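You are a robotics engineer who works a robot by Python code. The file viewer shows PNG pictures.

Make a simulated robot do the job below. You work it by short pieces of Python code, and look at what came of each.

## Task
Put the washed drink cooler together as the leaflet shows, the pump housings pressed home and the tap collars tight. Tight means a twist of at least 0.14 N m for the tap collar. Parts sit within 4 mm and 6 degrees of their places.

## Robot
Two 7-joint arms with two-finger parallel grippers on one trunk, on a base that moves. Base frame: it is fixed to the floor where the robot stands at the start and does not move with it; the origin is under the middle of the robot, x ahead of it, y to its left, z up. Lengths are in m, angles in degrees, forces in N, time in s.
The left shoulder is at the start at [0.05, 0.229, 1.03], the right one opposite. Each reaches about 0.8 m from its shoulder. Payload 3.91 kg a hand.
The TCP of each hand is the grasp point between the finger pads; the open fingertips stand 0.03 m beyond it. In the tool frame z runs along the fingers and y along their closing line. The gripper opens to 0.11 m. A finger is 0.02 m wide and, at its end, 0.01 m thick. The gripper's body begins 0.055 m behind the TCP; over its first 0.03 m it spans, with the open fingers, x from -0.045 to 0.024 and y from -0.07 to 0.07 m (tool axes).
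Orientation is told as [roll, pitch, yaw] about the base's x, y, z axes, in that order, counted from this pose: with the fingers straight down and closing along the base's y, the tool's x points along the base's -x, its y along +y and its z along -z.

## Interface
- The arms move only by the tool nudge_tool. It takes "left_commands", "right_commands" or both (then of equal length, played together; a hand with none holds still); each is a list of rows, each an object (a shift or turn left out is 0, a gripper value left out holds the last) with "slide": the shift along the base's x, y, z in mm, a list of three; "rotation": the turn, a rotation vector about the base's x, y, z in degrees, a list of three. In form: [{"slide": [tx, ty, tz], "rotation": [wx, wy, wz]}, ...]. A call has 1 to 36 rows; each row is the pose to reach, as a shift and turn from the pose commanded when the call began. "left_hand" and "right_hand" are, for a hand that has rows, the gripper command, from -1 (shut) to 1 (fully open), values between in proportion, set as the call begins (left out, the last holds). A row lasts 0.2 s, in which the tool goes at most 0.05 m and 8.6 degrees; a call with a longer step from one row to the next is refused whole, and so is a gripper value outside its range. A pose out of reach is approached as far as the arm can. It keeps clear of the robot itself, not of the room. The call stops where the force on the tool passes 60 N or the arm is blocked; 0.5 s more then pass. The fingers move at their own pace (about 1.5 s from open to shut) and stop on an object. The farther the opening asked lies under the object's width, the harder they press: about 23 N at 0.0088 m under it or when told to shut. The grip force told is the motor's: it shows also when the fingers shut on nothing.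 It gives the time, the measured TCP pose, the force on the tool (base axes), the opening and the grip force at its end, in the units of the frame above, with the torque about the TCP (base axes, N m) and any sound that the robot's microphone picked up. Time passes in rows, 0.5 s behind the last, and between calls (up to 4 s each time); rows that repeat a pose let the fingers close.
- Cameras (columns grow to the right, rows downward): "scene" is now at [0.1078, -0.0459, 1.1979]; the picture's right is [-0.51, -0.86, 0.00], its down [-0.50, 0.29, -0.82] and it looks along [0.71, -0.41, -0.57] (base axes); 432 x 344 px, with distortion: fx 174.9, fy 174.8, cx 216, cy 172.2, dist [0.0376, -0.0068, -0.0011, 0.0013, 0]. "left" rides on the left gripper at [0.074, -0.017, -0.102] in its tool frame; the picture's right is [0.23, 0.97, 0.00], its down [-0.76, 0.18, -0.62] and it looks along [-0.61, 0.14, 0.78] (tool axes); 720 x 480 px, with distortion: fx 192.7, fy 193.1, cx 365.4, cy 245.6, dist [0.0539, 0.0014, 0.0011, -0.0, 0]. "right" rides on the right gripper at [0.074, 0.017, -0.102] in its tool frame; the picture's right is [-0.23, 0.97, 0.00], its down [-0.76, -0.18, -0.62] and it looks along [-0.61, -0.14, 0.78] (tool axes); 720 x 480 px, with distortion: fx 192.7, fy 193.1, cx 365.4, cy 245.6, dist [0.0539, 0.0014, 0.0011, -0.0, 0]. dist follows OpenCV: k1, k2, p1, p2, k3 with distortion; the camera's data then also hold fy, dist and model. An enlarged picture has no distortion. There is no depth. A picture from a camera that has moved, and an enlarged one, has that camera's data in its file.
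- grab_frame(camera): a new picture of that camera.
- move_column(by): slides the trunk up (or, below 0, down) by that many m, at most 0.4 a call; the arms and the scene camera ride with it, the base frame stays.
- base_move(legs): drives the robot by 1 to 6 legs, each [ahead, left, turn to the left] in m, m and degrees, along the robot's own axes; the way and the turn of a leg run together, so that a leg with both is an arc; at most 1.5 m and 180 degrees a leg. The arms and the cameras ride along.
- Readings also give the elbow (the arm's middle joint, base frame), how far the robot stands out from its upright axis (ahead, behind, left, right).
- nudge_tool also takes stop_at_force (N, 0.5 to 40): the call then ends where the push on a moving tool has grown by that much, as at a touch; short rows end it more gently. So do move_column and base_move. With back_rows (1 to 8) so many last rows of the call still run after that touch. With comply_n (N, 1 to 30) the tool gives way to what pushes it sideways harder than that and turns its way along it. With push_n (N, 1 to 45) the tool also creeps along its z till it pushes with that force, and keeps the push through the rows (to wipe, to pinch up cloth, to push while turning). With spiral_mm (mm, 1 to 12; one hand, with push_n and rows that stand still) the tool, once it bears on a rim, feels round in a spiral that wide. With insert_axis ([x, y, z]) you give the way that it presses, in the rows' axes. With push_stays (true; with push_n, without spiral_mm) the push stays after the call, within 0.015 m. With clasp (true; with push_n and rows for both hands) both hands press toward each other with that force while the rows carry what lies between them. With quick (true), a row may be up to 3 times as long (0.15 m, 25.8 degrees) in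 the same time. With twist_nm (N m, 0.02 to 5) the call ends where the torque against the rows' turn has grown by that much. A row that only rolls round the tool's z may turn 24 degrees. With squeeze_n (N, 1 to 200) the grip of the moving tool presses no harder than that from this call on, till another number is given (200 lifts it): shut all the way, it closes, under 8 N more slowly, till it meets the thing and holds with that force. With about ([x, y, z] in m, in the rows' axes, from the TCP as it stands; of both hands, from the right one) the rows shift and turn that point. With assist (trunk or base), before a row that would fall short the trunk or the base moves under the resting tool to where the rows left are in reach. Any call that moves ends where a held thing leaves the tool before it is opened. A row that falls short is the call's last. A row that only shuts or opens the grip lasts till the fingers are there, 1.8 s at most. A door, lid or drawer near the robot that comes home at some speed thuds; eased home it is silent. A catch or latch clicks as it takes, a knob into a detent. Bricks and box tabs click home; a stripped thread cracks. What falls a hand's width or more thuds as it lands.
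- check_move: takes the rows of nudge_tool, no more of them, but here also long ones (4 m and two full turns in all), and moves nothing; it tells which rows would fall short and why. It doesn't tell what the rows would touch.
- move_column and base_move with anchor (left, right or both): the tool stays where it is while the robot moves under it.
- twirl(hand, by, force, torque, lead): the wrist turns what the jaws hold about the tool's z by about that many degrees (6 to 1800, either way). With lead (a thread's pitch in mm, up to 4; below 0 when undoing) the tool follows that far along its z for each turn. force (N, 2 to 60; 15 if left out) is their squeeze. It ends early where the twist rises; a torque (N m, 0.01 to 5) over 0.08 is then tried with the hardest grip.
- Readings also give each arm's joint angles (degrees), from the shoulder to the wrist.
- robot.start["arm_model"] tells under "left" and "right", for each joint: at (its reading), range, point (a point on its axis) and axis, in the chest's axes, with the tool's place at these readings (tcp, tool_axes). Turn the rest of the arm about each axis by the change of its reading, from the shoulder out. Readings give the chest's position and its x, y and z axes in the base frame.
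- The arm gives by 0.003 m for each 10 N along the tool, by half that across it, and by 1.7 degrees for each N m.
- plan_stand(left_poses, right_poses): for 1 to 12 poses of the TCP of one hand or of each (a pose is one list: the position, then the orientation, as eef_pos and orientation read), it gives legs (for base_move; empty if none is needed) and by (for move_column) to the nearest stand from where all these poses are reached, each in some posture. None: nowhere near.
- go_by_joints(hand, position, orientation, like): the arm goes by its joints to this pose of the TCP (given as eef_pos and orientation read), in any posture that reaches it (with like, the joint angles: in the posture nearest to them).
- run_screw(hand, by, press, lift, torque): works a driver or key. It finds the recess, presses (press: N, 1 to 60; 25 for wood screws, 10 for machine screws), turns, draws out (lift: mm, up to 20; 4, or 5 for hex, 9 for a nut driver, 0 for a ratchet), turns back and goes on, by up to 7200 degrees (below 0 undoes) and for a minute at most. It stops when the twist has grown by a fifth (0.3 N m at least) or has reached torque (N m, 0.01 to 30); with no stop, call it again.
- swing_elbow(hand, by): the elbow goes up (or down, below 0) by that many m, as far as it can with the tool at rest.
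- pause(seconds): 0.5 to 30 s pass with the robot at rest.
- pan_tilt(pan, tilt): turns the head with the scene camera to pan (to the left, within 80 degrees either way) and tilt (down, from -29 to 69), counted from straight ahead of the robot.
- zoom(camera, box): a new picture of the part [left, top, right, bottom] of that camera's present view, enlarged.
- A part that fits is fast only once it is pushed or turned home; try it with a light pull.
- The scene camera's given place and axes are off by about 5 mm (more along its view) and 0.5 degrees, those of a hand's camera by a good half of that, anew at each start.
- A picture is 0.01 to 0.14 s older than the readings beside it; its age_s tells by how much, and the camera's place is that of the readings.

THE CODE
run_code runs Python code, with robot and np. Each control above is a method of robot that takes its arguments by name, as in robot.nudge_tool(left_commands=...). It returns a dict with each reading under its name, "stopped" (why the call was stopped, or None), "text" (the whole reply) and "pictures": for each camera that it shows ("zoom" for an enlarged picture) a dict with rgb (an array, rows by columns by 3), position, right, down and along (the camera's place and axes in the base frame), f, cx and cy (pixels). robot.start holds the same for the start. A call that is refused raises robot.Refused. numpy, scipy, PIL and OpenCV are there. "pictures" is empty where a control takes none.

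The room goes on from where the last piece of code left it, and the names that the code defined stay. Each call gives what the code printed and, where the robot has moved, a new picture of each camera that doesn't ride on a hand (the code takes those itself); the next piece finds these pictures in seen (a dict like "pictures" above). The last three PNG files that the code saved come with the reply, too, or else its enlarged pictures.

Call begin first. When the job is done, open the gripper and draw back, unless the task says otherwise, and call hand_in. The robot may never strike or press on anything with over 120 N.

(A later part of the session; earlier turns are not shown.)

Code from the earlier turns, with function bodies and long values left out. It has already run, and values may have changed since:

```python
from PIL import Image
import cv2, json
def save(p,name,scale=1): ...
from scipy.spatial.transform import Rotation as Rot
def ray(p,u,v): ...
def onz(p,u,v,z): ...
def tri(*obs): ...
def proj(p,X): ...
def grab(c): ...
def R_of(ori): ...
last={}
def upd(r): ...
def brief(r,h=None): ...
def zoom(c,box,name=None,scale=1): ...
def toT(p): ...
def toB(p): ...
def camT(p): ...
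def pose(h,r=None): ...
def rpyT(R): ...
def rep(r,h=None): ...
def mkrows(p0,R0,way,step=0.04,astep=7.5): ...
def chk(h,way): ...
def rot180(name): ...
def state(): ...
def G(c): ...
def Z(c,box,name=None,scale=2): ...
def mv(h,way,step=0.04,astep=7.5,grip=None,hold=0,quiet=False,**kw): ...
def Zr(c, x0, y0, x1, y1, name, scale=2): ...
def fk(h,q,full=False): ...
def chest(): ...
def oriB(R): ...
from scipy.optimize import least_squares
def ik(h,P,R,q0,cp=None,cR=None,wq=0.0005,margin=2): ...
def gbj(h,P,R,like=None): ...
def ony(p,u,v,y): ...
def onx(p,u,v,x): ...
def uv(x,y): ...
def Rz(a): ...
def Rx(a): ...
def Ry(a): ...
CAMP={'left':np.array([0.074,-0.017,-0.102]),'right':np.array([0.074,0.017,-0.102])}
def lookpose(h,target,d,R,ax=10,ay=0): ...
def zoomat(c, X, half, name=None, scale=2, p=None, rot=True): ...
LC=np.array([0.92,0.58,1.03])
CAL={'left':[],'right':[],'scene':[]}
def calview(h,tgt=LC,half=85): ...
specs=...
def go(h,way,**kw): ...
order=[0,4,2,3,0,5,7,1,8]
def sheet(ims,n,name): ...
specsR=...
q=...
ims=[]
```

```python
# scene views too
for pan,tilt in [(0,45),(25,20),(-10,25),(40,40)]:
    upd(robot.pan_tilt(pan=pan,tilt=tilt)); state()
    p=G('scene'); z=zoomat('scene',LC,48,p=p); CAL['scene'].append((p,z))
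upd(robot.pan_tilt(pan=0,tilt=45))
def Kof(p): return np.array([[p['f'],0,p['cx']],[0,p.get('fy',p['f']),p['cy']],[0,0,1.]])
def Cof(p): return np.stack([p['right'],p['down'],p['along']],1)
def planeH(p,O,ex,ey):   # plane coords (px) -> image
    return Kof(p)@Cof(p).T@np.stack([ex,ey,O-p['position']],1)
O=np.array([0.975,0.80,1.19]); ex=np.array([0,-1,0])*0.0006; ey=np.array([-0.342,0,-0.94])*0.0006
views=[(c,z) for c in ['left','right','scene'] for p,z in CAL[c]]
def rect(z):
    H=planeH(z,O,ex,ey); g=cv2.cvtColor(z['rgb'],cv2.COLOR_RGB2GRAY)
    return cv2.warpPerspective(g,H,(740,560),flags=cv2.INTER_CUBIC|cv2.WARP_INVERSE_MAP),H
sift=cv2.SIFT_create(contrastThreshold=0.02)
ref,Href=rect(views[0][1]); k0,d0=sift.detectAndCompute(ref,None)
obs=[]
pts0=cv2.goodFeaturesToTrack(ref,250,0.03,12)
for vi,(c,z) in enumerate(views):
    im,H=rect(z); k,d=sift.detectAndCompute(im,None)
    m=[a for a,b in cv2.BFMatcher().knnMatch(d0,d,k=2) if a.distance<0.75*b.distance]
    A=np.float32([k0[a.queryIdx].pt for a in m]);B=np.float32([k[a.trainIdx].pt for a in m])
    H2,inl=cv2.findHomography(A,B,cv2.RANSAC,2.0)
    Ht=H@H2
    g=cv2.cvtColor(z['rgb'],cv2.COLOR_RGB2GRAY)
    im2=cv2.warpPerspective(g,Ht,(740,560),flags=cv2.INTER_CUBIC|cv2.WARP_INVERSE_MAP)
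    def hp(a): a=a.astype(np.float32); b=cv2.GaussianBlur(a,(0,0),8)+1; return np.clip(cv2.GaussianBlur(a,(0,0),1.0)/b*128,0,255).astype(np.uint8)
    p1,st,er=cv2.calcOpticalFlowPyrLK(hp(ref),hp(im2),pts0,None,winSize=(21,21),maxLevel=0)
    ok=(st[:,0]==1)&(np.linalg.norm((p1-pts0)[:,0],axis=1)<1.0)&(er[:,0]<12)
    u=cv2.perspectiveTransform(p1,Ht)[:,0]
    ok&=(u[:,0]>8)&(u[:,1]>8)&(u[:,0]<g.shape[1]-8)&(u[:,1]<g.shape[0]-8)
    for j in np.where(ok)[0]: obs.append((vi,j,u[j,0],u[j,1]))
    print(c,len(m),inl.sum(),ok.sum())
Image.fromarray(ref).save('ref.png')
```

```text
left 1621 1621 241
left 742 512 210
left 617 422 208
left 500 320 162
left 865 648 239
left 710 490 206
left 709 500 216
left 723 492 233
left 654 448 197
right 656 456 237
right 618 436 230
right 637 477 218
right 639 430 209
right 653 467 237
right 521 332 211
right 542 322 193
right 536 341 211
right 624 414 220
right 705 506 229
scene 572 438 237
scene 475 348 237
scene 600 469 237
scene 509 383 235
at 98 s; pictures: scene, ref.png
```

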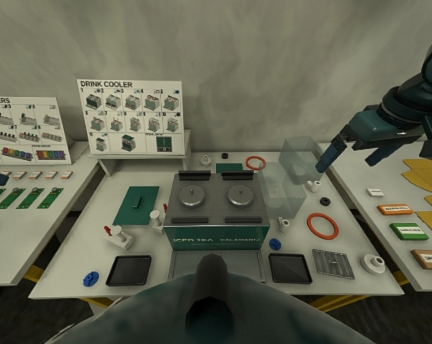

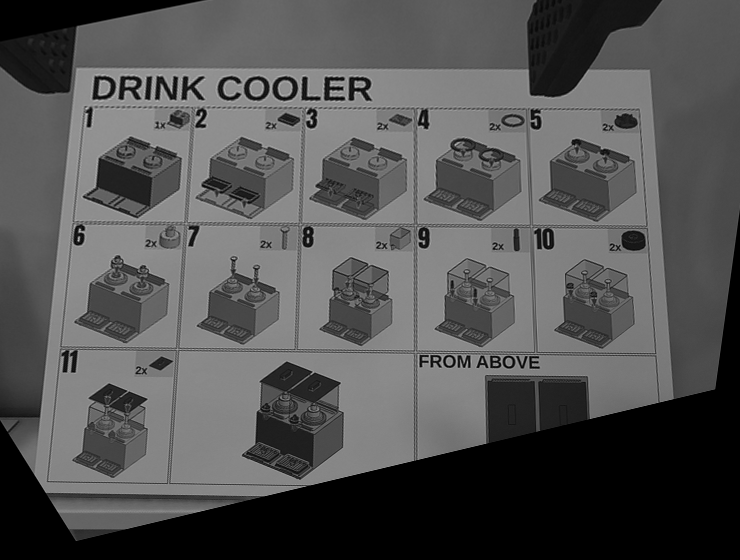

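```python
ob=np.array(obs); cnt=np.bincount(ob[:,1].astype(int),minlength=len(pts0))
ob=ob[cnt[ob[:,1].astype(int)]>=15]
vi_=ob[:,0].astype(int); pj=ob[:,1].astype(int); UV=ob[:,2:]
P2=pts0[:,0].astype(float)
camid={'left':0,'right':1,'scene':2}
NV=len(views)
def model(x,perview):
    # plane by 3D homography: 9 numbers (8 dof + scale fixed by planarity) -> use affine+projective in plane
    o=x[0:3]; Rp=Rot.from_rotvec(x[3:6]).as_matrix()
    hh=x[6:11]
    a=(P2[:,0]-370)*0.0006; b=(P2[:,1]-280)*0.0006
    w=1+hh[3]*a+hh[4]*b
    A=((1+hh[0])*a+hh[2]*b)/w; B=((1+hh[1])*b)/w
    X=(O+370*ex+280*ey)+o+(np.outer(A,ex/0.0006)+np.outer(B,ey/0.0006))@Rp.T
    res=np.zeros_like(UV)
    for v,(c,z) in enumerate(views):
        e=x[11+6*camid[c]:17+6*camid[c]]
        C=Cof(z); pos=z['position']+C@e[:3]; C=C@Rot.from_rotvec(e[3:]).as_matrix()
        if perview:
            d=x[29+6*v:35+6*v]; pos=pos+d[:3]; C=Rot.from_rotvec(d[3:]).as_matrix()@C
        m=vi_==v; Y=(X[pj[m]]-pos)@C
        res[m]=Y[:,:2]/Y[:,2:]*z['f']+np.array([z['cx'],z['cy']])-UV[m]
    return res,X
def f1(x):
    r,_=model(x,False); return np.r_[r.ravel(),x[11:29]*np.tile([300,300,300,150,150,150],3)]
s=least_squares(f1,np.zeros(29),loss='soft_l1',x_scale=0.01)
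r_,X_=model(s.x,False); print('rms',np.sqrt((r_**2).mean()))
for c in camid: e=s.x[11+6*camid[c]:17+6*camid[c]]; print(c,e[:3]*1000,np.degrees(e[3:]))
for v in range(NV): print(views[v][0],r_[vi_==v].mean(0).round(2),r_[vi_==v].std(0).round(2))
def f2(x):
    r,_=model(x,True); return np.r_[r.ravel()/0.5,x[11:29]*np.tile([300,300,300,150,150,150],3),x[29:]*np.tile([2000,2000,2000,1500,1500,1500],NV)]
s2=least_squares(f2,np.r_[s.x,np.zeros(6*NV)],x_scale=0.01)
r_,X_=model(s2.x,True); print('rms',np.sqrt((r_**2).mean()))
for c in camid: e=s2.x[11+6*camid[c]:17+6*camid[c]]; print(c,e[:3]*1000,np.degrees(e[3:]))
for v in range(NV):
    c,z=views[v]; d=s2.x[29+6*v:35+6*v]
    print(c,(d[:3]*1000).round(1),np.degrees(d[3:]).round(2), ((z['tcp'][1].T@(z['position']-z['tcp'][0]))*1000).round(1) if c!='scene' else '')
```

```text
rms 0.8754104562627048
left [ 0.319  -2.5747 -5.4158] [ 0.1788  0.5756 -0.1045]
right [ 4.0283 -0.7509  2.0493] [ 0.288  -0.2676 -0.286 ]
scene [1.2596 0.1677 3.87  ] [ 0.1387  0.0711 -0.0785]
left [-0.59 -0.57] [0.29 0.25]
left [-0.05  0.77] [0.05 0.06]
left [-0.19  0.57] [0.29 0.21]
left [-0.55  0.32] [0.1 0.1]
left [ 0.21 -0.33] [0.12 0.21]
left [0.23 0.56] [0.21 0.4 ]
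left [-0.28 -0.19] [0.25 0.19]
left [ 1.07 -1.77] [0.79 0.74]
left [0.36 0.33] [0.06 0.11]
right [-0.81 -1.86] [0.16 0.23]
right [0.18 0.52] [0.16 0.07]
right [-1.14  0.76] [0.07 0.08]
right [ 0.31 -0.01] [0.26 0.17]
right [0.94 0.51] [0.09 0.19]
right [-1.84  2.25] [0.6  0.72]
right [-1.28 -1.08] [0.81 0.4 ]
right [ 0.29 -0.88] [0.37 0.29]
right [ 0.66 -0.25] [0.16 0.24]
right [1.57 0.04] [0.64 0.41]
scene [-0.08 -0.27] [0.21 0.22]
scene [0.07 0.05] [0.22 0.28]
scene [-0.05  0.03] [0.3  0.29]
scene [0.11 0.22] [0.22 0.25]
rms 0.05268579223207412
left [ 0.4604 -2.2611 -6.6463] [0.1687 0.4795 0.0489]
right [ 3.1392 -2.0057  0.9674] [ 0.1169 -0.2356 -0.2066]
scene [2.2426 1.1096 4.3257] [ 0.197   0.0186 -0.0614]
left [ 0.5 -0.4 -0.6] [-0.11 -0.02  0.01] [  72.9  -17.9 -102.9]
left [0.3 0.3 0.1] [-0.   -0.02  0.01] [  73.6  -17.2 -102.8]
left [-0.5 -0.4  0.3] [ 0.04 -0.01 -0.03] [  73.1  -16.8 -100.3]
left [ 0.  -0.4 -0.7] [ 0.01 -0.01 -0.04] [  72.8  -17.1 -102. ]
left [ 0.1  0.2 -0.3] [ 0.01  0.01 -0.01] [  72.8  -16.2 -102.5]
left [-0.8  0.3  0.3] [0.06 0.02 0.  ] [  73.5  -17.  -101. ]
left [ 0.5 -0.3 -0.6] [ 0.02  0.03 -0.07] [  72.8  -17.3 -103.2]
left [-1.3 -0.4 -0.4] [-0.05  0.07  0.05] [  71.5  -17.4 -100.5]
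left [0.  0.5 0.5] [-0.01 -0.03  0.05] [  74.1  -17.5 -102.2]
right [ 0.3  0.1 -1.2] [-0.04  0.02 -0.02] [  74.6   17.6 -104.1]
right [-0.4 -0.1  0.5] [ 0.02  0.01 -0.01] [  74.6   17.1 -101.6]
right [-0.3 -1.2  0.5] [ 0.03  0.06 -0.04] [  74.3   17.6 -103. ]
right [ 0.1  0.5 -0.1] [ 0.07  0.03 -0.06] [  74.    18.  -103.9]
right [-0.8 -0.1  0.6] [-0.01 -0.05  0.05] [  74.5   16.8 -101.9]
right [0.8 0.5 1.1] [ 0.04 -0.07  0.01] [  74.2   19.6 -104. ]
right [1.2 0.2 0.3] [-0.04 -0.02  0.  ] [  73.5   19.1 -104.5]
right [-0.4 -0.5 -0.4] [-0.05 -0.02  0.02] [  74.8   16.6 -103.3]
right [-0.5 -0.1  0. ] [ 0.04 -0.    0.04] [  75.3   17.5 -102.4]
right [0.7 1.3 0.2] [-0.    0.01  0.04] [  74.6   17.1 -102.7]
scene [0.  0.  0.1] [ 0.01 -0.01 -0.  ] 
scene [ 0.  -0.1 -0. ] [-0.01  0.   -0.  ] 
scene [ 0.   0.  -0.1] [ 0.   -0.    0.01] 
scene [ 0.1  0.  -0.1] [-0.    0.   -0.01]
at 98 s; pictures: none, as the robot has not moved
```

```python
EXT={c:(s.x[11+6*camid[c]:17+6*camid[c]]+s2.x[11+6*camid[c]:17+6*camid[c]])/2 for c in camid}
MNT={}
for c in ['left','right']:
    offs=[];Rs=[]
    for p,z in CAL[c]:
        P,R=z['tcp']; offs.append(R.T@(z['position']-P)); Rs.append(R.T@Cof(z))
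    MNT[c]=(np.mean(offs,0),Rot.from_matrix(Rs).mean().as_matrix()); print(c,MNT[c][0])
def corr(p):
    q=dict(p); c=p['cam']; e=EXT[c]; C=Cof(p); pos=p['position']
    if c!='scene':
        # average the two noisy readings of the hand's pose
        P,R=p['tcp']; C=Rot.from_matrix([C,R@MNT[c][1]]).mean().as_matrix()
        pos2=P+R@CAMP[c]
        if np.linalg.norm(pos2-pos)<0.004: pos=(pos*2+pos2)/3
        Rt=C@MNT[c][1].T; q['tcp']=(pos-Rt@CAMP[c],Rt)
    q['position']=pos+C@e[:3]; C=C@Rot.from_rotvec(e[3:]).as_matrix()
    q['right'],q['down'],q['along']=C.T
    return q
G0=G;Z0=Z
def G(c): return corr(G0(c))
def Z(c,box,name=None,scale=2): return corr(Z0(c,box,name,scale))
def intool(p):
    P,R=p['tcp']; q=dict(p); q['position']=R.T@(p['position']-P)
    for k in ['right','down','along']: q[k]=R.T@p[k]
    return q
def mark(p,X,name,scale=2,rot=True,col=(255,0,255),lines=None,gain=1.0):
    im=cv2.resize(np.clip(np.asarray(p['rgb'])*gain,0,255).astype(np.uint8),None,fx=scale,fy=scale,interpolation=cv2.INTER_CUBIC)
    if X is not None and len(X):
        for u,v in proj(p,np.array(X,float)):
            if abs(u)<5000 and abs(v)<5000: cv2.drawMarker(im,(int(round((u+.5)*scale-.5)),int(round((v+.5)*scale-.5))),col,cv2.MARKER_CROSS,9,1)
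    for L in (lines or []):
        U=(proj(p,np.array(L,float))+.5)*scale-.5
        cv2.polylines(im,[np.round(np.clip(U,-9000,9000)*16).astype(np.int32)],False,col,1,cv2.LINE_AA,4)
    if rot and p['cam']!='scene': im=im[::-1,::-1]
    if name: Image.fromarray(np.ascontiguousarray(im)).save(name)
    return np.ascontiguousarray(im)
state()
for c in ['left','right']:
    z=intool(Z(c,[265,170,455,260]))
    X=[(sx*0.01,sy*0.055,0.03) for sx in(-1,1) for sy in (-1,1)]+[(sx*0.01,sy*0.055,0.0) for sx in(-1,1) for sy in (-1,1)]
    mark(z,X,c+'.png',gain=1.8)
```

```text
left [ 0.073  -0.0172 -0.1019]
right [ 0.0744  0.0177 -0.1031]
at 99 s; pictures: scene, left.png, right.png
```

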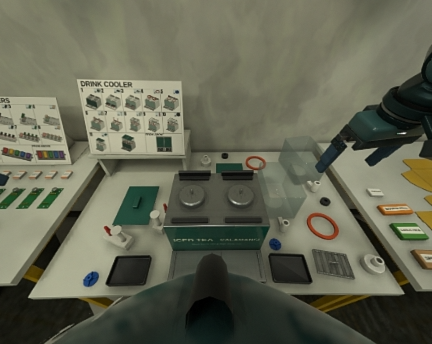

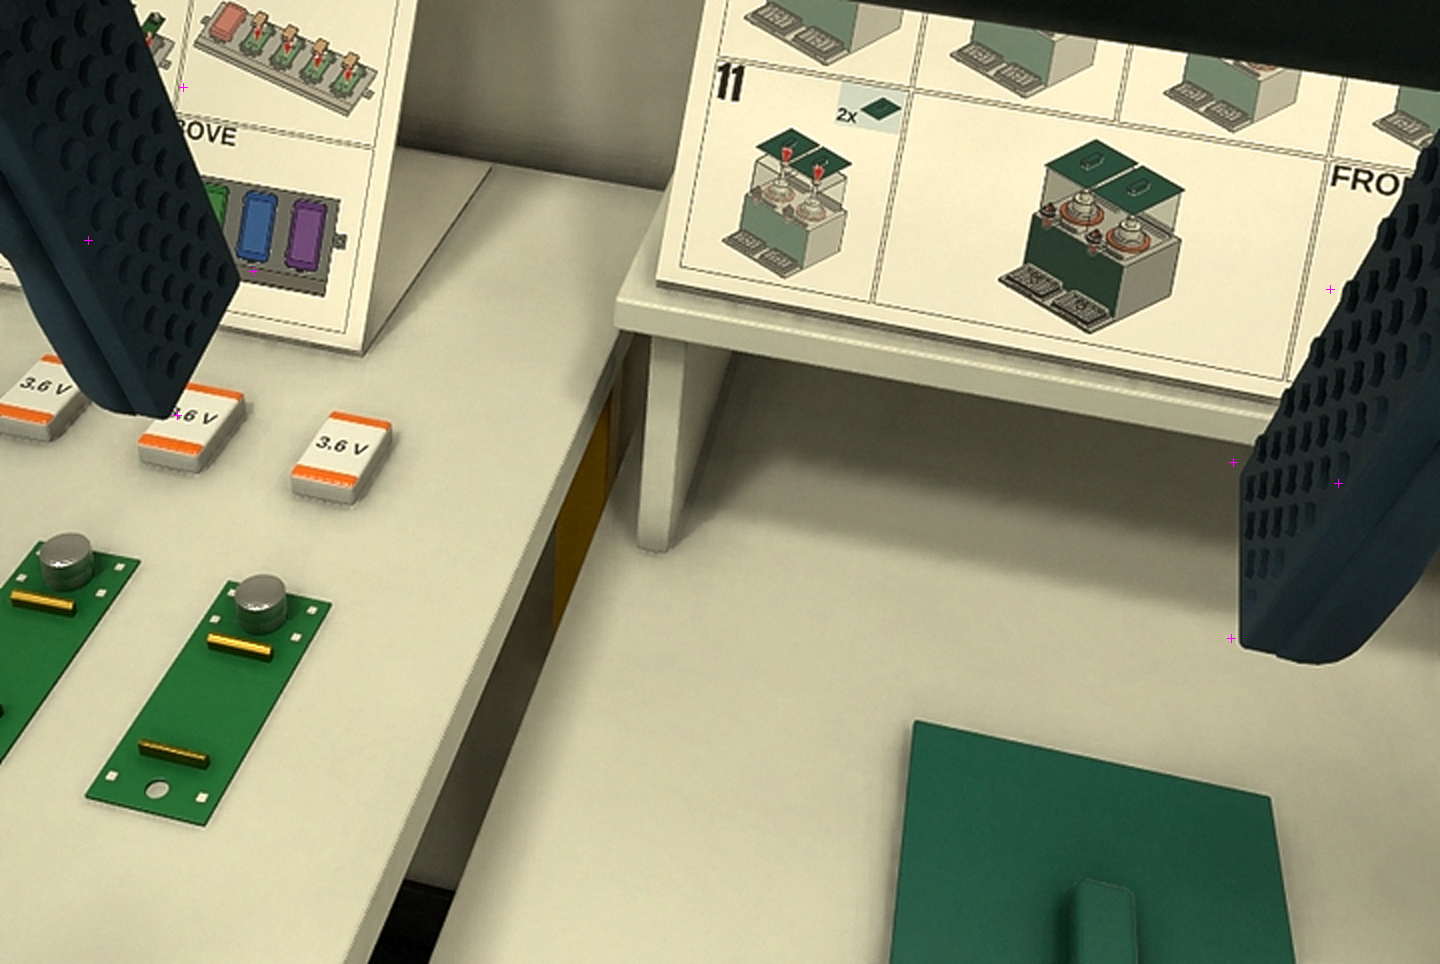

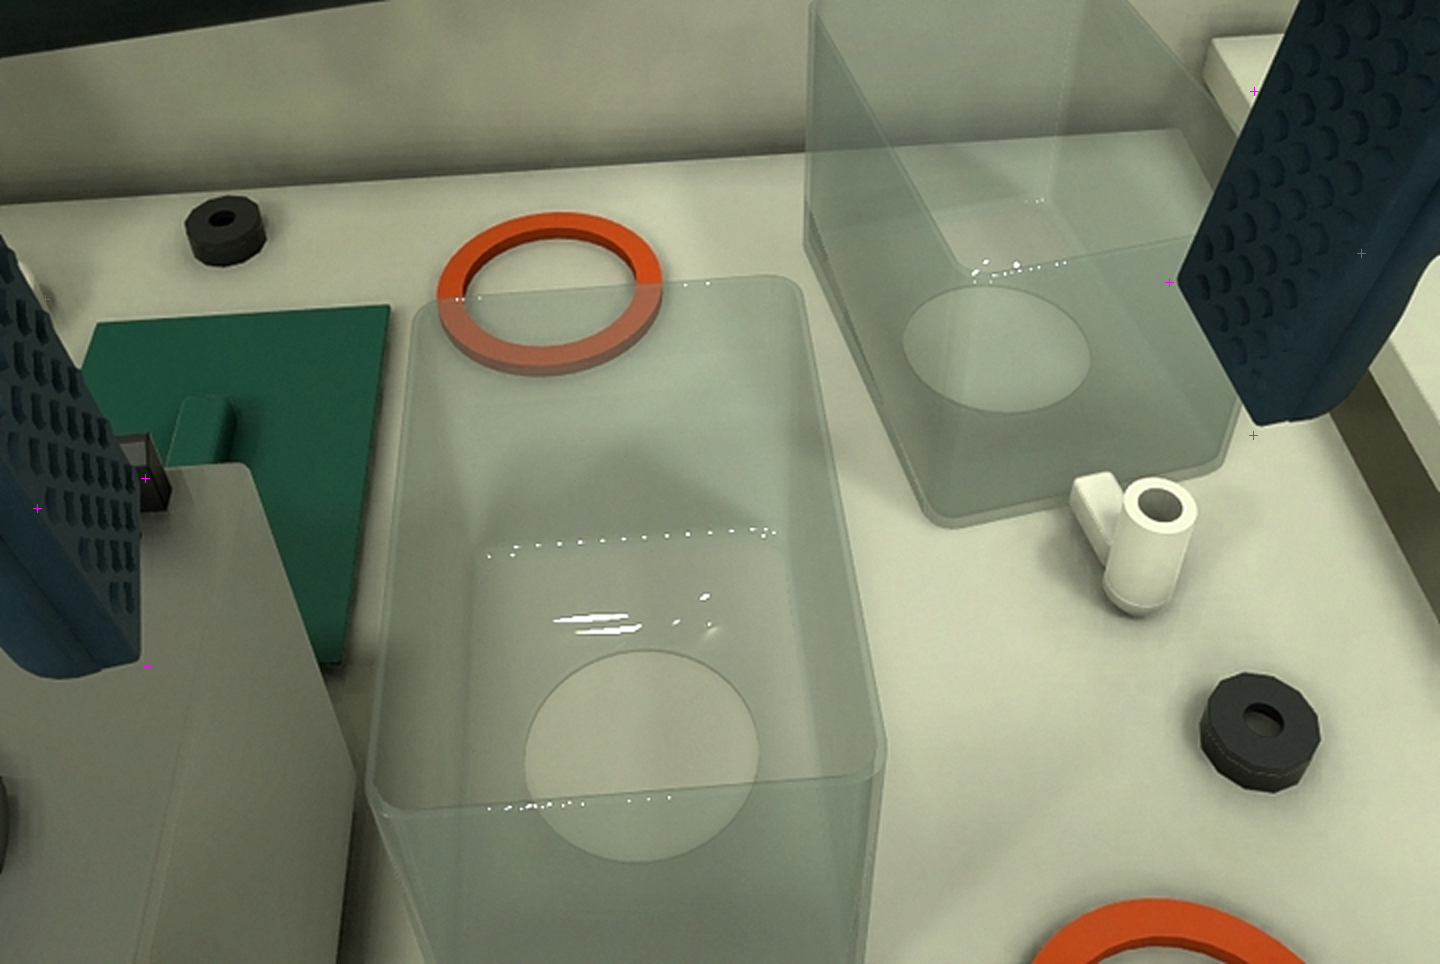

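```python
r=robot.base_move(legs=[[-0.1,0,0]]); upd(r)
go('left',((0.45,0.42,1.0),R_of([0,-25,-25])),quiet=True)
go('right',((0.45,0.03,1.0),R_of([0,-25,25])),quiet=True)
rep(state())
for c in ['left','right']:
    p=G(c); mark(p,None,c+'.png')
```

```text
left T [0.449  0.418  1.0003] rpy [ -0.3 -24.7 -25.1] F [0.1 0.4 0. ] M [-0.04 -0.   -0.01] w 0.1103 g 0.1
right T [0.4487 0.0321 0.9994] rpy [ -0.1 -24.9  24.9] F [ 0.2 -0.4  0.1] M [-0.03 -0.    0.02] w 0.11 g 0.1
at 106 s; pictures: scene, left.png, right.png
```

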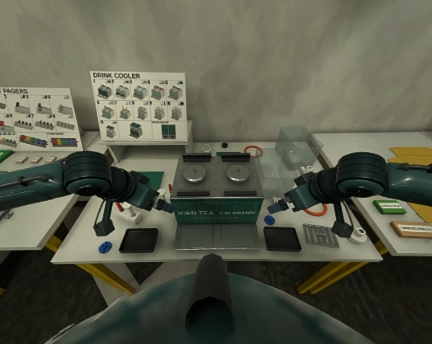

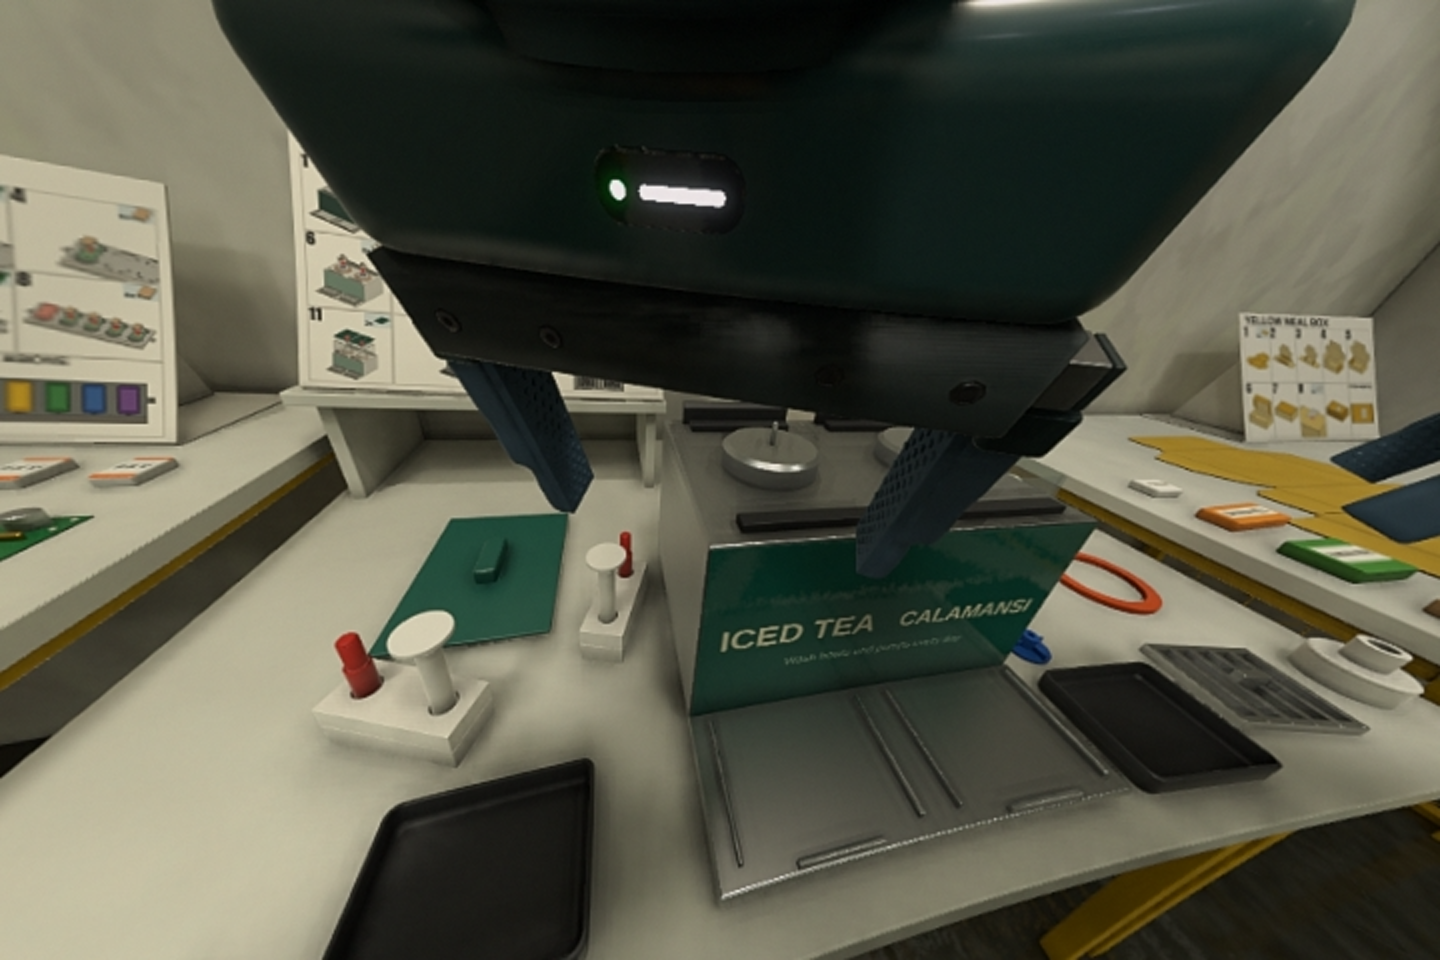

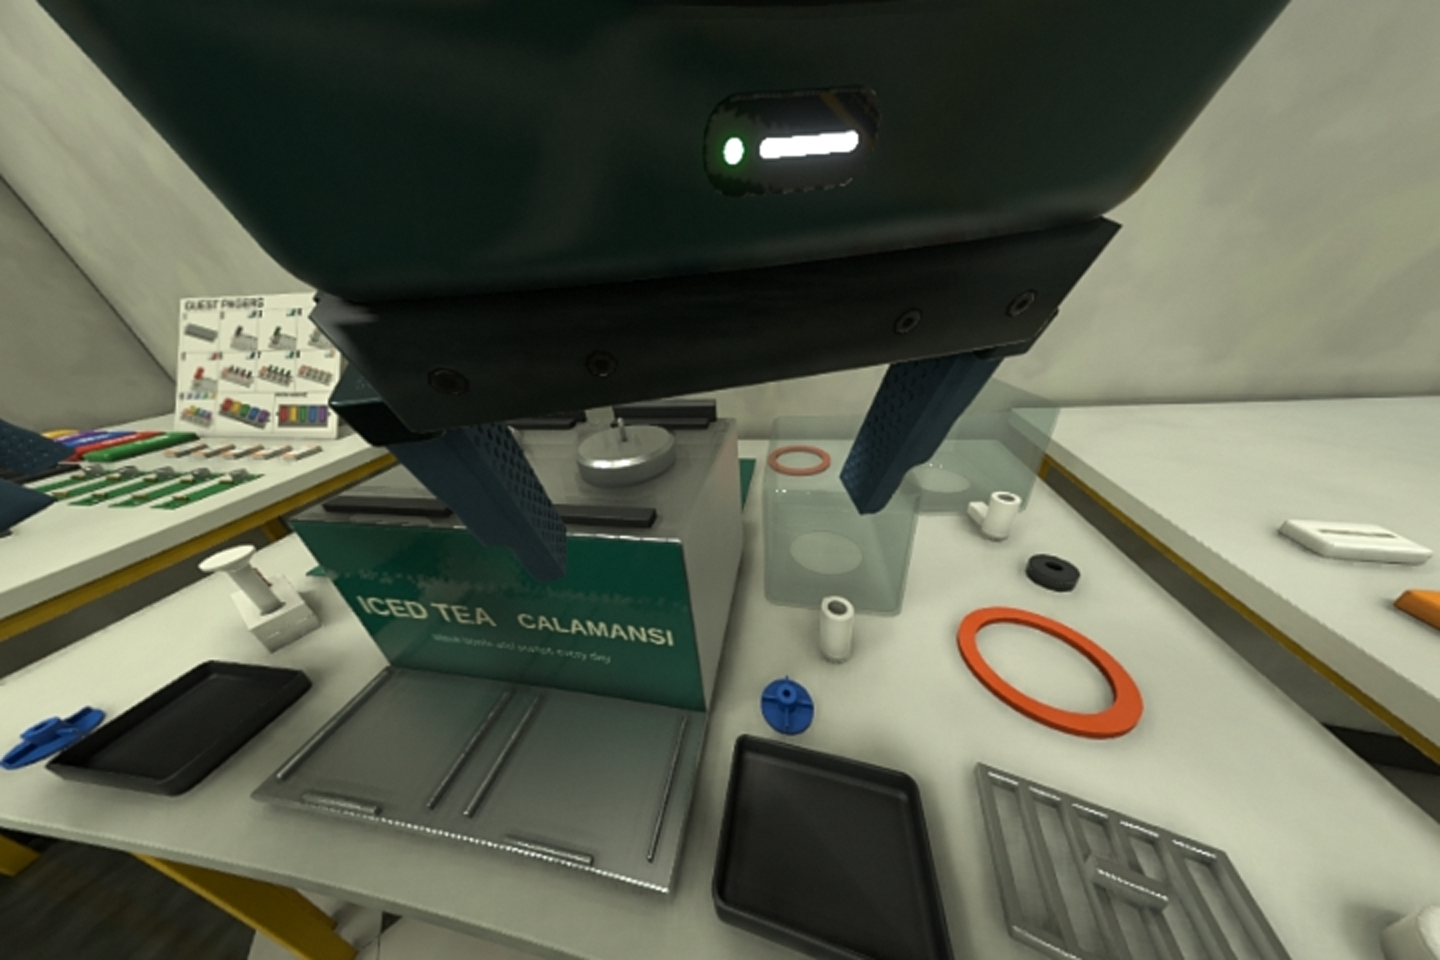

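```python
def zoomreg(c,X,pad=6,p=None):
    p=p or G(c); U=proj(p,np.array(X,float)); H,W=p['rgb'].shape[:2]
    lo=U.min(0)-pad; hi=U.max(0)+pad; cen=(lo+hi)/2
    hh=max((hi-lo)[1]/2,(hi-lo)[0]/2*H/W,H/12); hh=min(hh,H/2); hw=hh*W/H
    u=np.clip(cen[0],hw,W-hw); v=np.clip(cen[1],hh,H-hh)
    return Z(c,[u-hw,v-hh,u+hw,v+hh])
def boxpts(x0,x1,y0,y1,z0,z1): return [(x,y,z) for x in(x0,x1) for y in(y0,y1) for z in(z0,z1)]
def ortho(p,axis,val,ur,vr,res=0.00025,gain=1.6,grid=0.01,gamma=1.0,lines=None):
    # axis 'z': columns = Y falling, rows = X falling. 'x': columns = Y falling, rows = Z falling. 'y': columns = X rising, rows = Z falling
    if axis=='y': us=np.arange(ur[0],ur[1],res)
    else: us=np.arange(ur[1],ur[0],-res)
    vs=np.arange(vr[1],vr[0],-res)
    U,Vv=np.meshgrid(us,vs); W=np.full_like(U,val)
    X={'z':(Vv,U,W),'x':(W,U,Vv),'y':(U,W,Vv)}[axis]; X=np.stack(X,-1).reshape(-1,3)
    Y=(X-p['position'])@Cof(p); x=Y[:,0]/Y[:,2]; y=Y[:,1]/Y[:,2]
    if p.get('dist') is not None:
        k1,k2,p1,p2,k3=p['dist']; r2=x*x+y*y; kk=1+k1*r2+k2*r2*r2
        x,y=x*kk+2*p1*x*y+p2*(r2+2*x*x), y*kk+p1*(r2+2*y*y)+2*p2*x*y
    mx=(x*p['f']+p['cx']).reshape(U.shape).astype(np.float32); my=(y*p.get('fy',p['f'])+p['cy']).reshape(U.shape).astype(np.float32)
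    im=cv2.remap(np.asarray(p['rgb']),mx,my,cv2.INTER_CUBIC)
    im=np.clip((im/255.)**gamma*gain*255,0,255).astype(np.uint8)
    ov=im.copy()
    for u in np.arange(np.ceil(ur[0]/grid-1e-6),ur[1]/grid)*grid:
        c=int(round(abs(u-us[0])/res)); cv2.line(ov,(c,0),(c,im.shape[0]),(0,255,255),1)
    for v in np.arange(np.ceil(vr[0]/grid-1e-6),vr[1]/grid)*grid:
        c=int(round((vs[0]-v)/res)); cv2.line(ov,(0,c),(im.shape[1],c),(0,255,255),1)
    im=cv2.addWeighted(ov,0.22,im,0.78,0)
    sk=1 if grid/res>=34 else 2
    for u in np.arange(np.ceil(ur[0]/grid/sk-1e-6),ur[1]/grid/sk)*grid*sk:
        c=int(round(abs(u-us[0])/res)); cv2.putText(im,'%d'%round(u*1000),(c-13,12),0,0.4,(255,255,0),1,cv2.LINE_AA)
    for v in np.arange(np.ceil(vr[0]/grid/sk-1e-6),vr[1]/grid/sk)*grid*sk:
        c=int(round((vs[0]-v)/res)); cv2.putText(im,'%d'%round(v*1000),(0,c+4),0,0.4,(255,255,0),1,cv2.LINE_AA)
    for L in (lines or []):
        L=np.array(L,float); iu,iv={'z':(1,0),'x':(1,2),'y':(0,2)}[axis]
        Q=np.stack([(L[:,iu]-us[0])/res*(1 if axis=='y' else -1),(vs[0]-L[:,iv])/res],1)
        cv2.polylines(im,[np.round(Q*16).astype(np.int32)],False,(255,0,255),1,cv2.LINE_AA,4)
    return im
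def put(im,name): Image.fromarray(np.ascontiguousarray(im)).save(name)
A={c:zoomreg(c,boxpts(0.41,0.54,0.06,0.41,0.71,0.73)) for c in ['left','right']}
put(np.vstack([ortho(A[c],'z',0.722,(0.06,0.42),(0.41,0.55)) for c in A]),'o.png')
mark(A['left'],None,'left.png',gain=1.6);mark(A['right'],None,'right.png',gain=1.6);
```

```text
at 106 s; pictures: o.png, left.png, right.png
```

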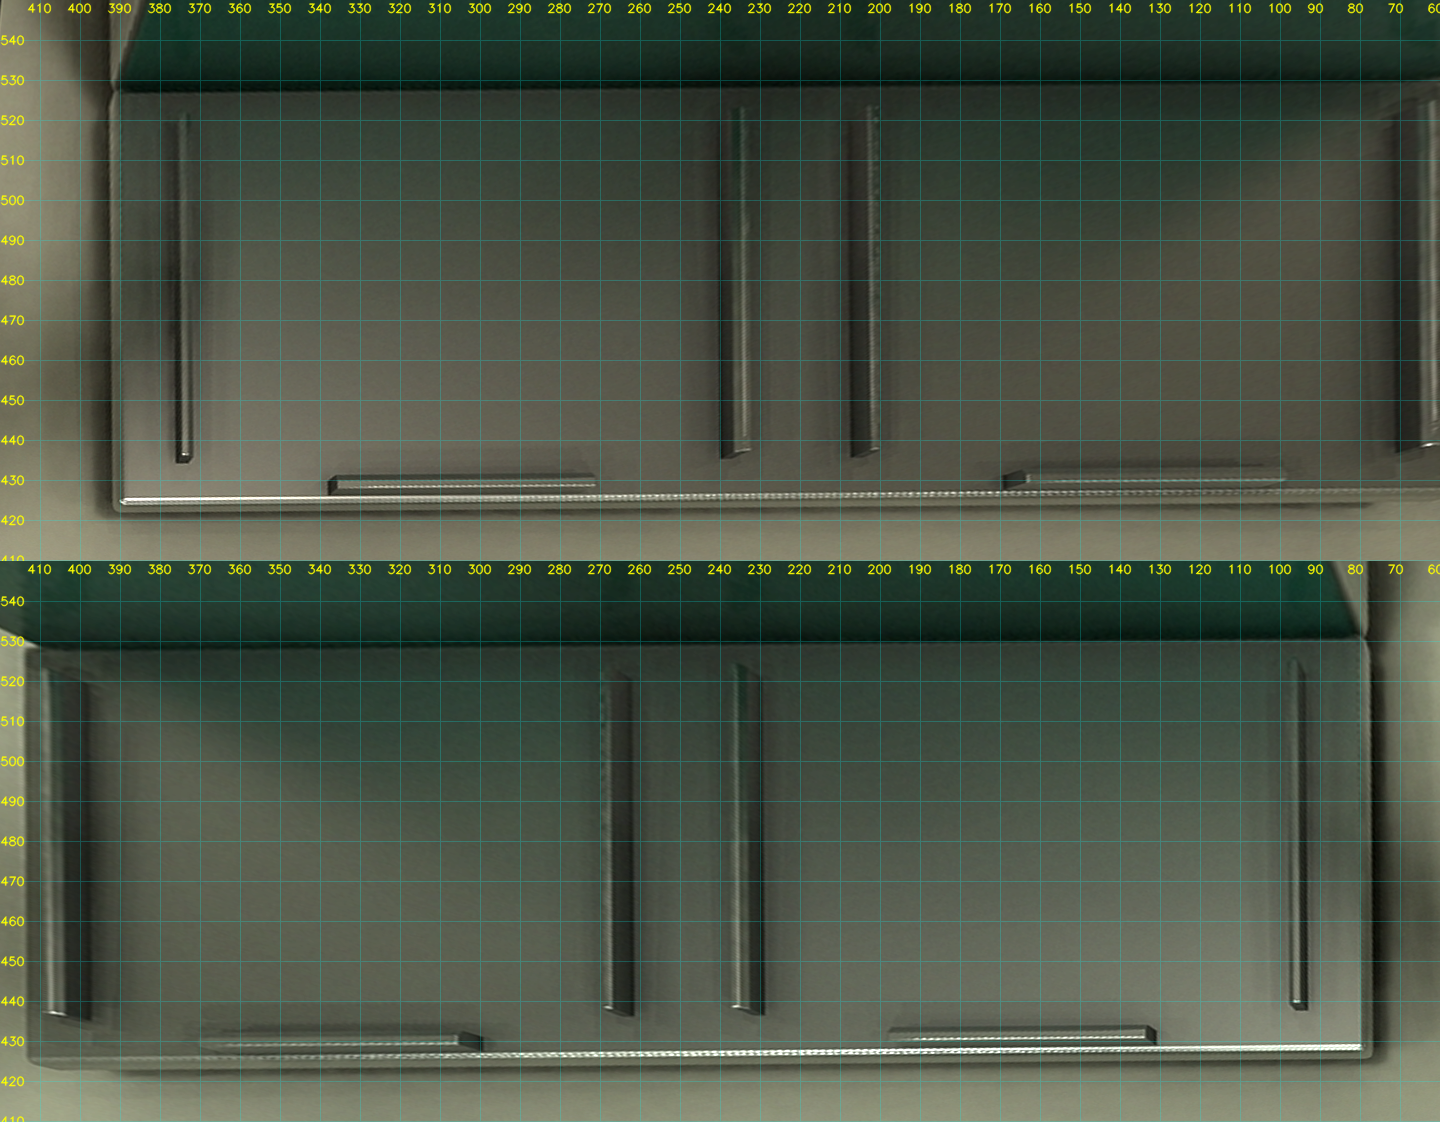

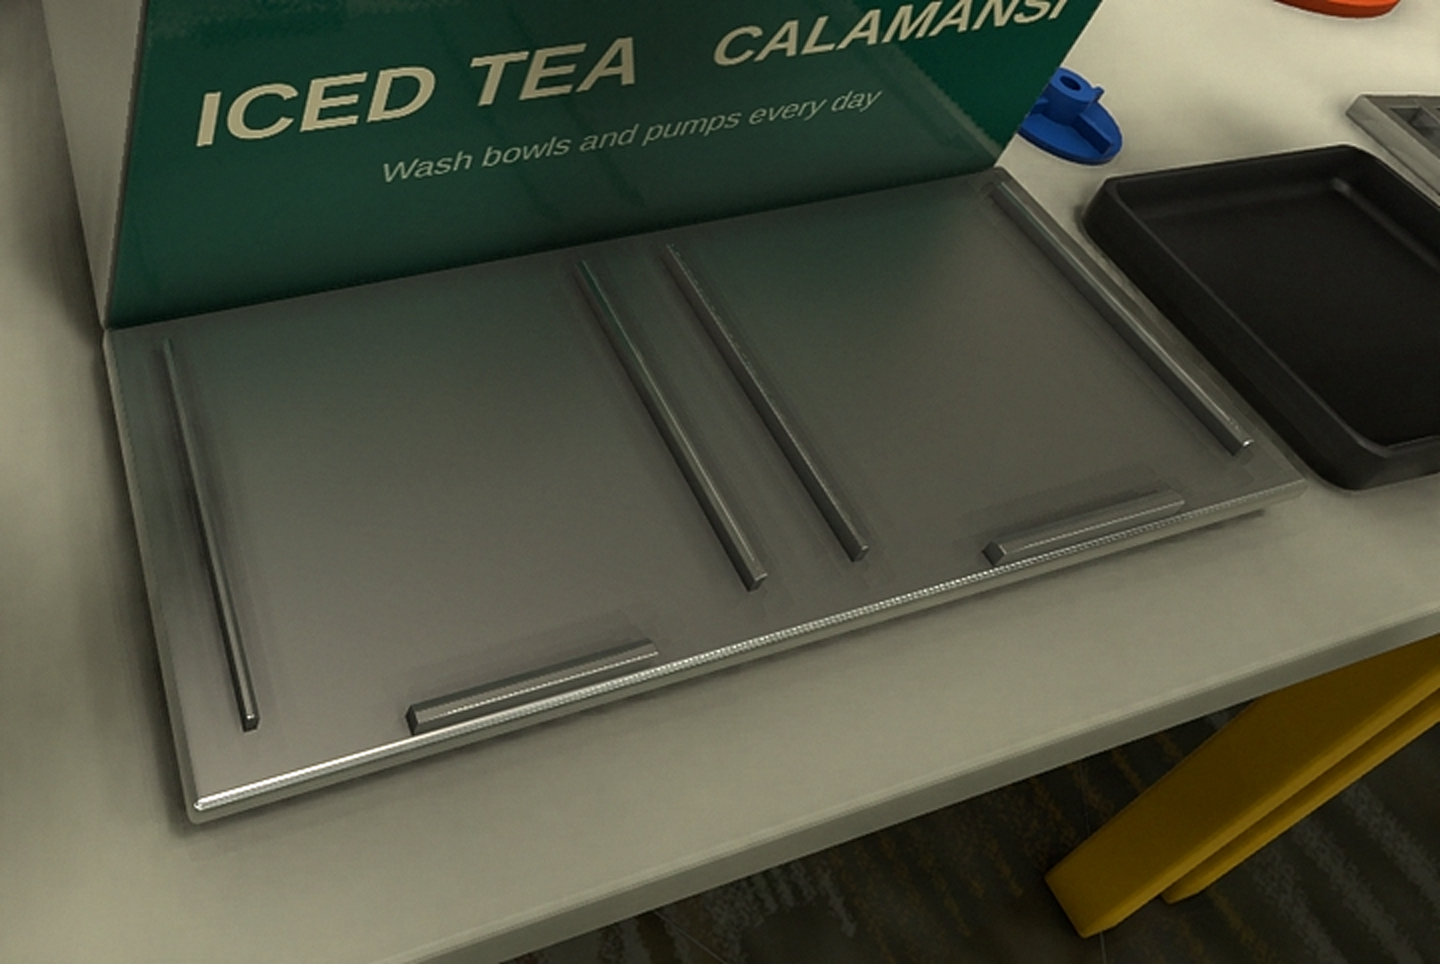

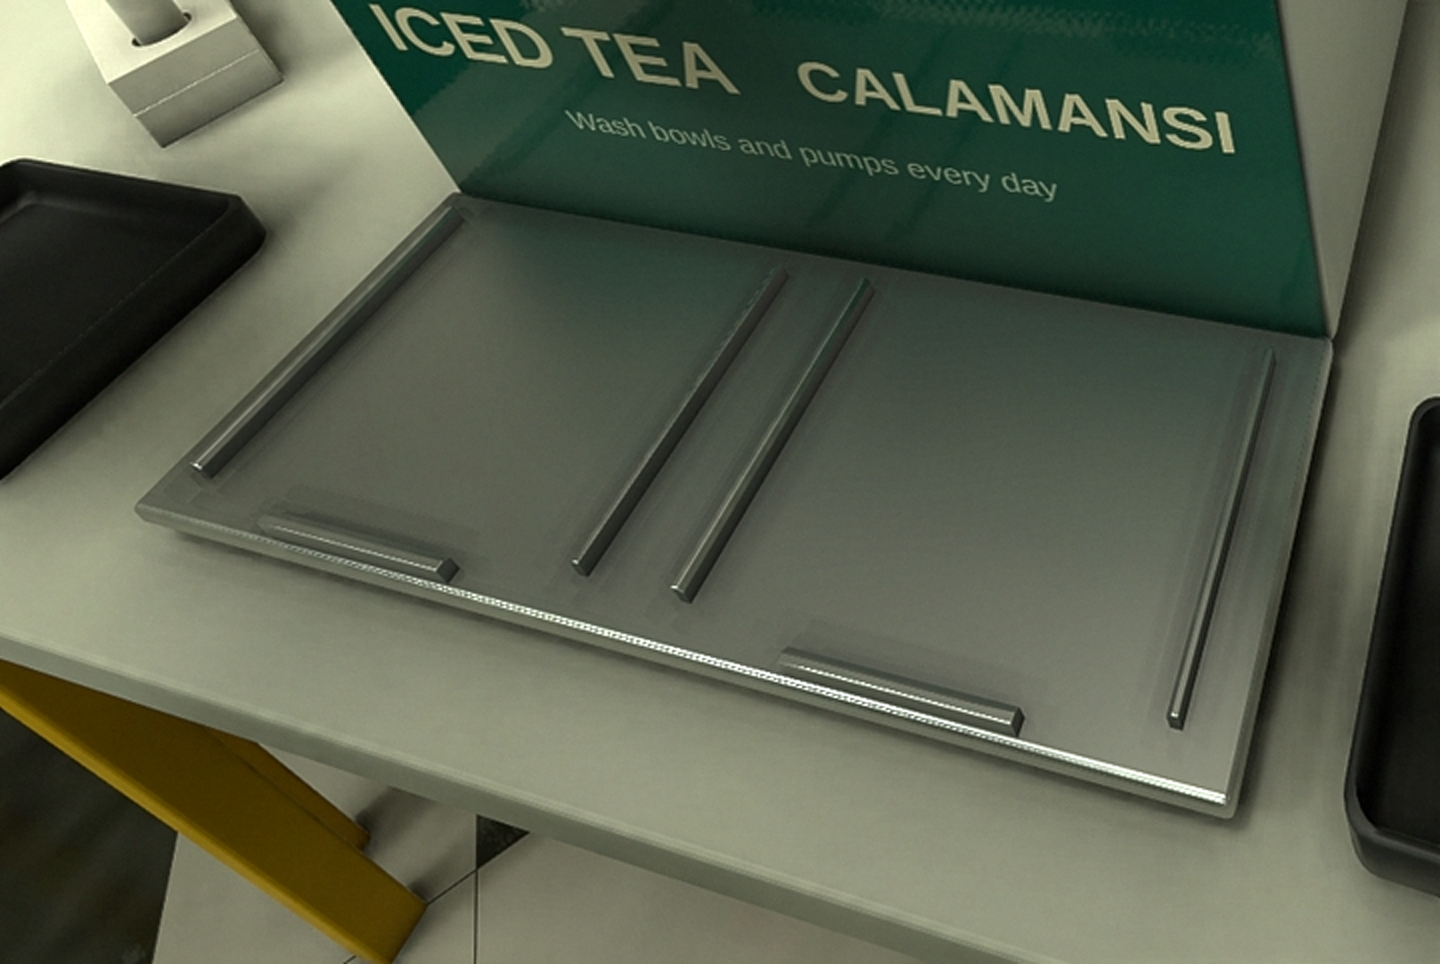

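```python
def D(p,x,y,scale=2):
    H,W=p['rgb'].shape[:2]
    if p['cam']=='scene': return (p,(x+.5)/scale-.5,(y+.5)/scale-.5)
    return (p,(W*scale-1-x+.5)/scale-.5,(H*scale-1-y+.5)/scale-.5)
L,R_=A['left'],A['right']
print(tri(D(L,249,716),D(R_,197,466)),tri(D(L,760,578),D(R_,578,564)),tri(D(L,862,549),D(R_,679,589)),tri(D(L,1245,442),D(R_,1175,715)))
print(tri(D(L,108,329),D(R_,459,192)),tri(D(L,996,167),D(R_,1330,339)))
print(tri(D(L,199,144),D(R_,404,51)))
zs=0.7405
put(np.vstack([ortho(A[c],'z',zs,(0.06,0.42),(0.41,0.55)) for c in A]),'o.png')
```

```text
(array([0.4304, 0.3791, 0.7443]), [0.2, 0.2]) (array([0.4312, 0.249 , 0.7445]), [0.5, 0.5]) (array([0.4316, 0.2188, 0.7446]), [0.5, 0.5]) (array([0.4327, 0.0893, 0.7452]), [0.5, 0.5])
(array([0.5198, 0.3929, 0.7368]), [0.5, 0.5]) (array([0.5222, 0.0759, 0.7372]), [0.4, 0.4])
(array([0.5206, 0.3743, 0.809 ]), [0.2, 0.2])
at 106 s; pictures: o.png
```

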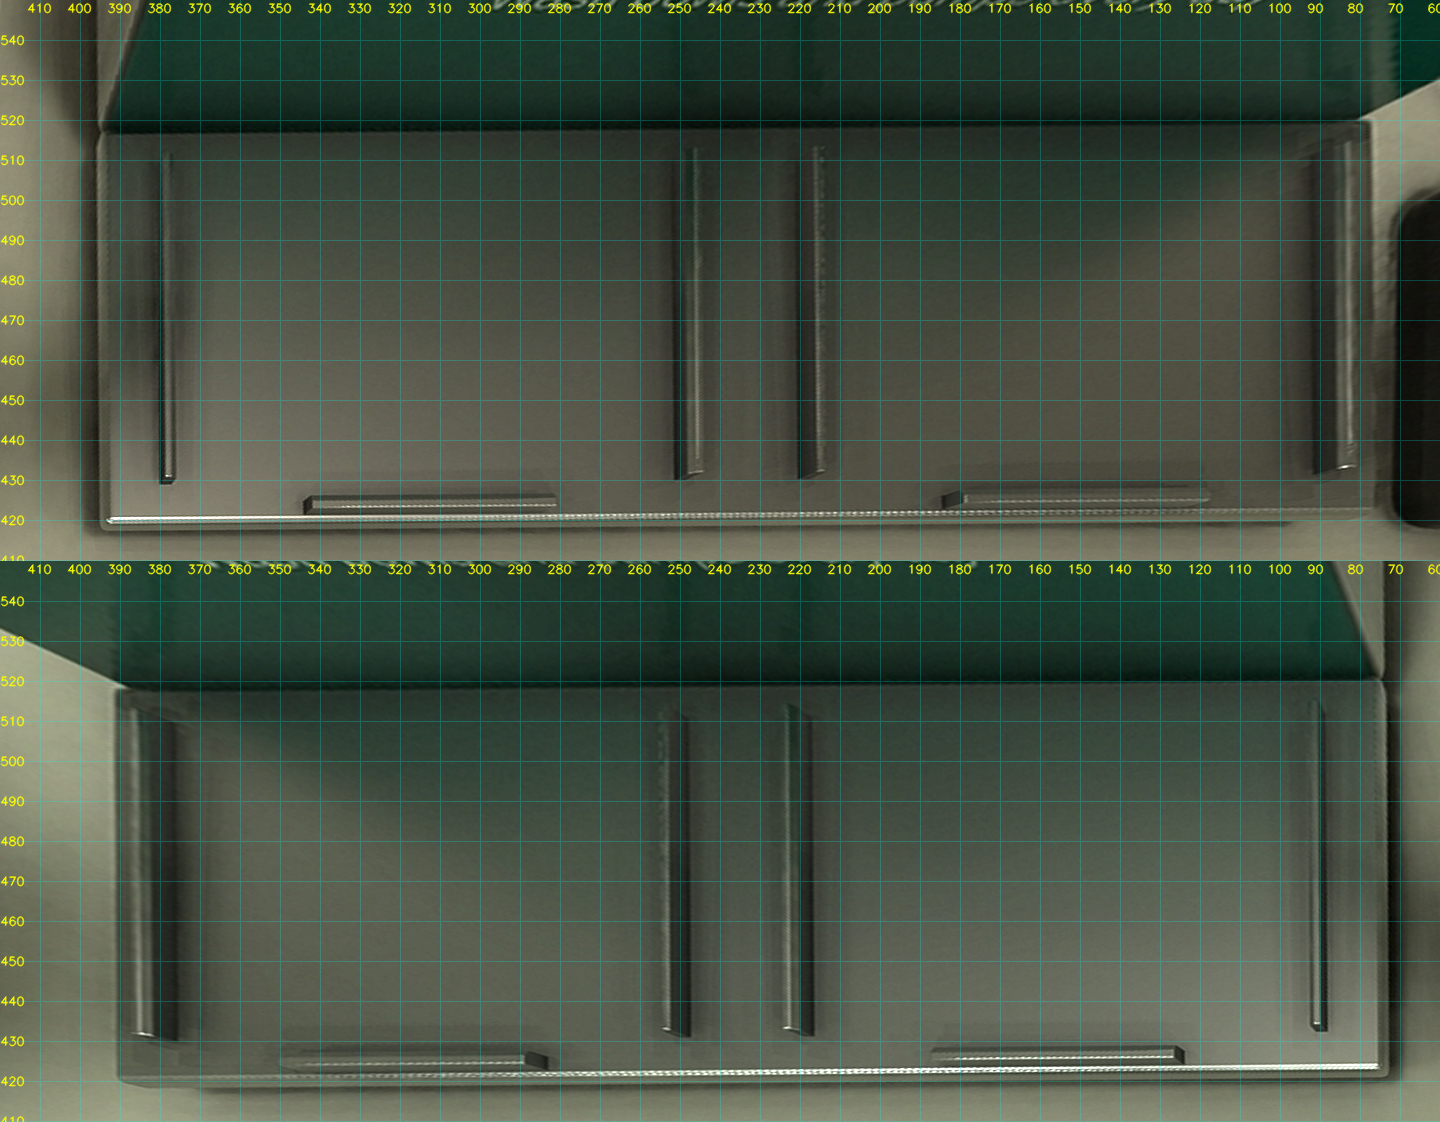

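```python
TH=-48.57
RT=Rot.from_euler('z',TH,degrees=True).as_matrix()
state()
B={c:zoomreg(c,boxpts(0.40,0.56,-0.08,0.08,0.71,0.75)) for c in ['left','right']}
mark(B['left'],None,'left.png',gain=2.2);mark(B['right'],None,'right.png',gain=2.2);
```

```text
at 106 s; pictures: scene, left.png, right.png
```

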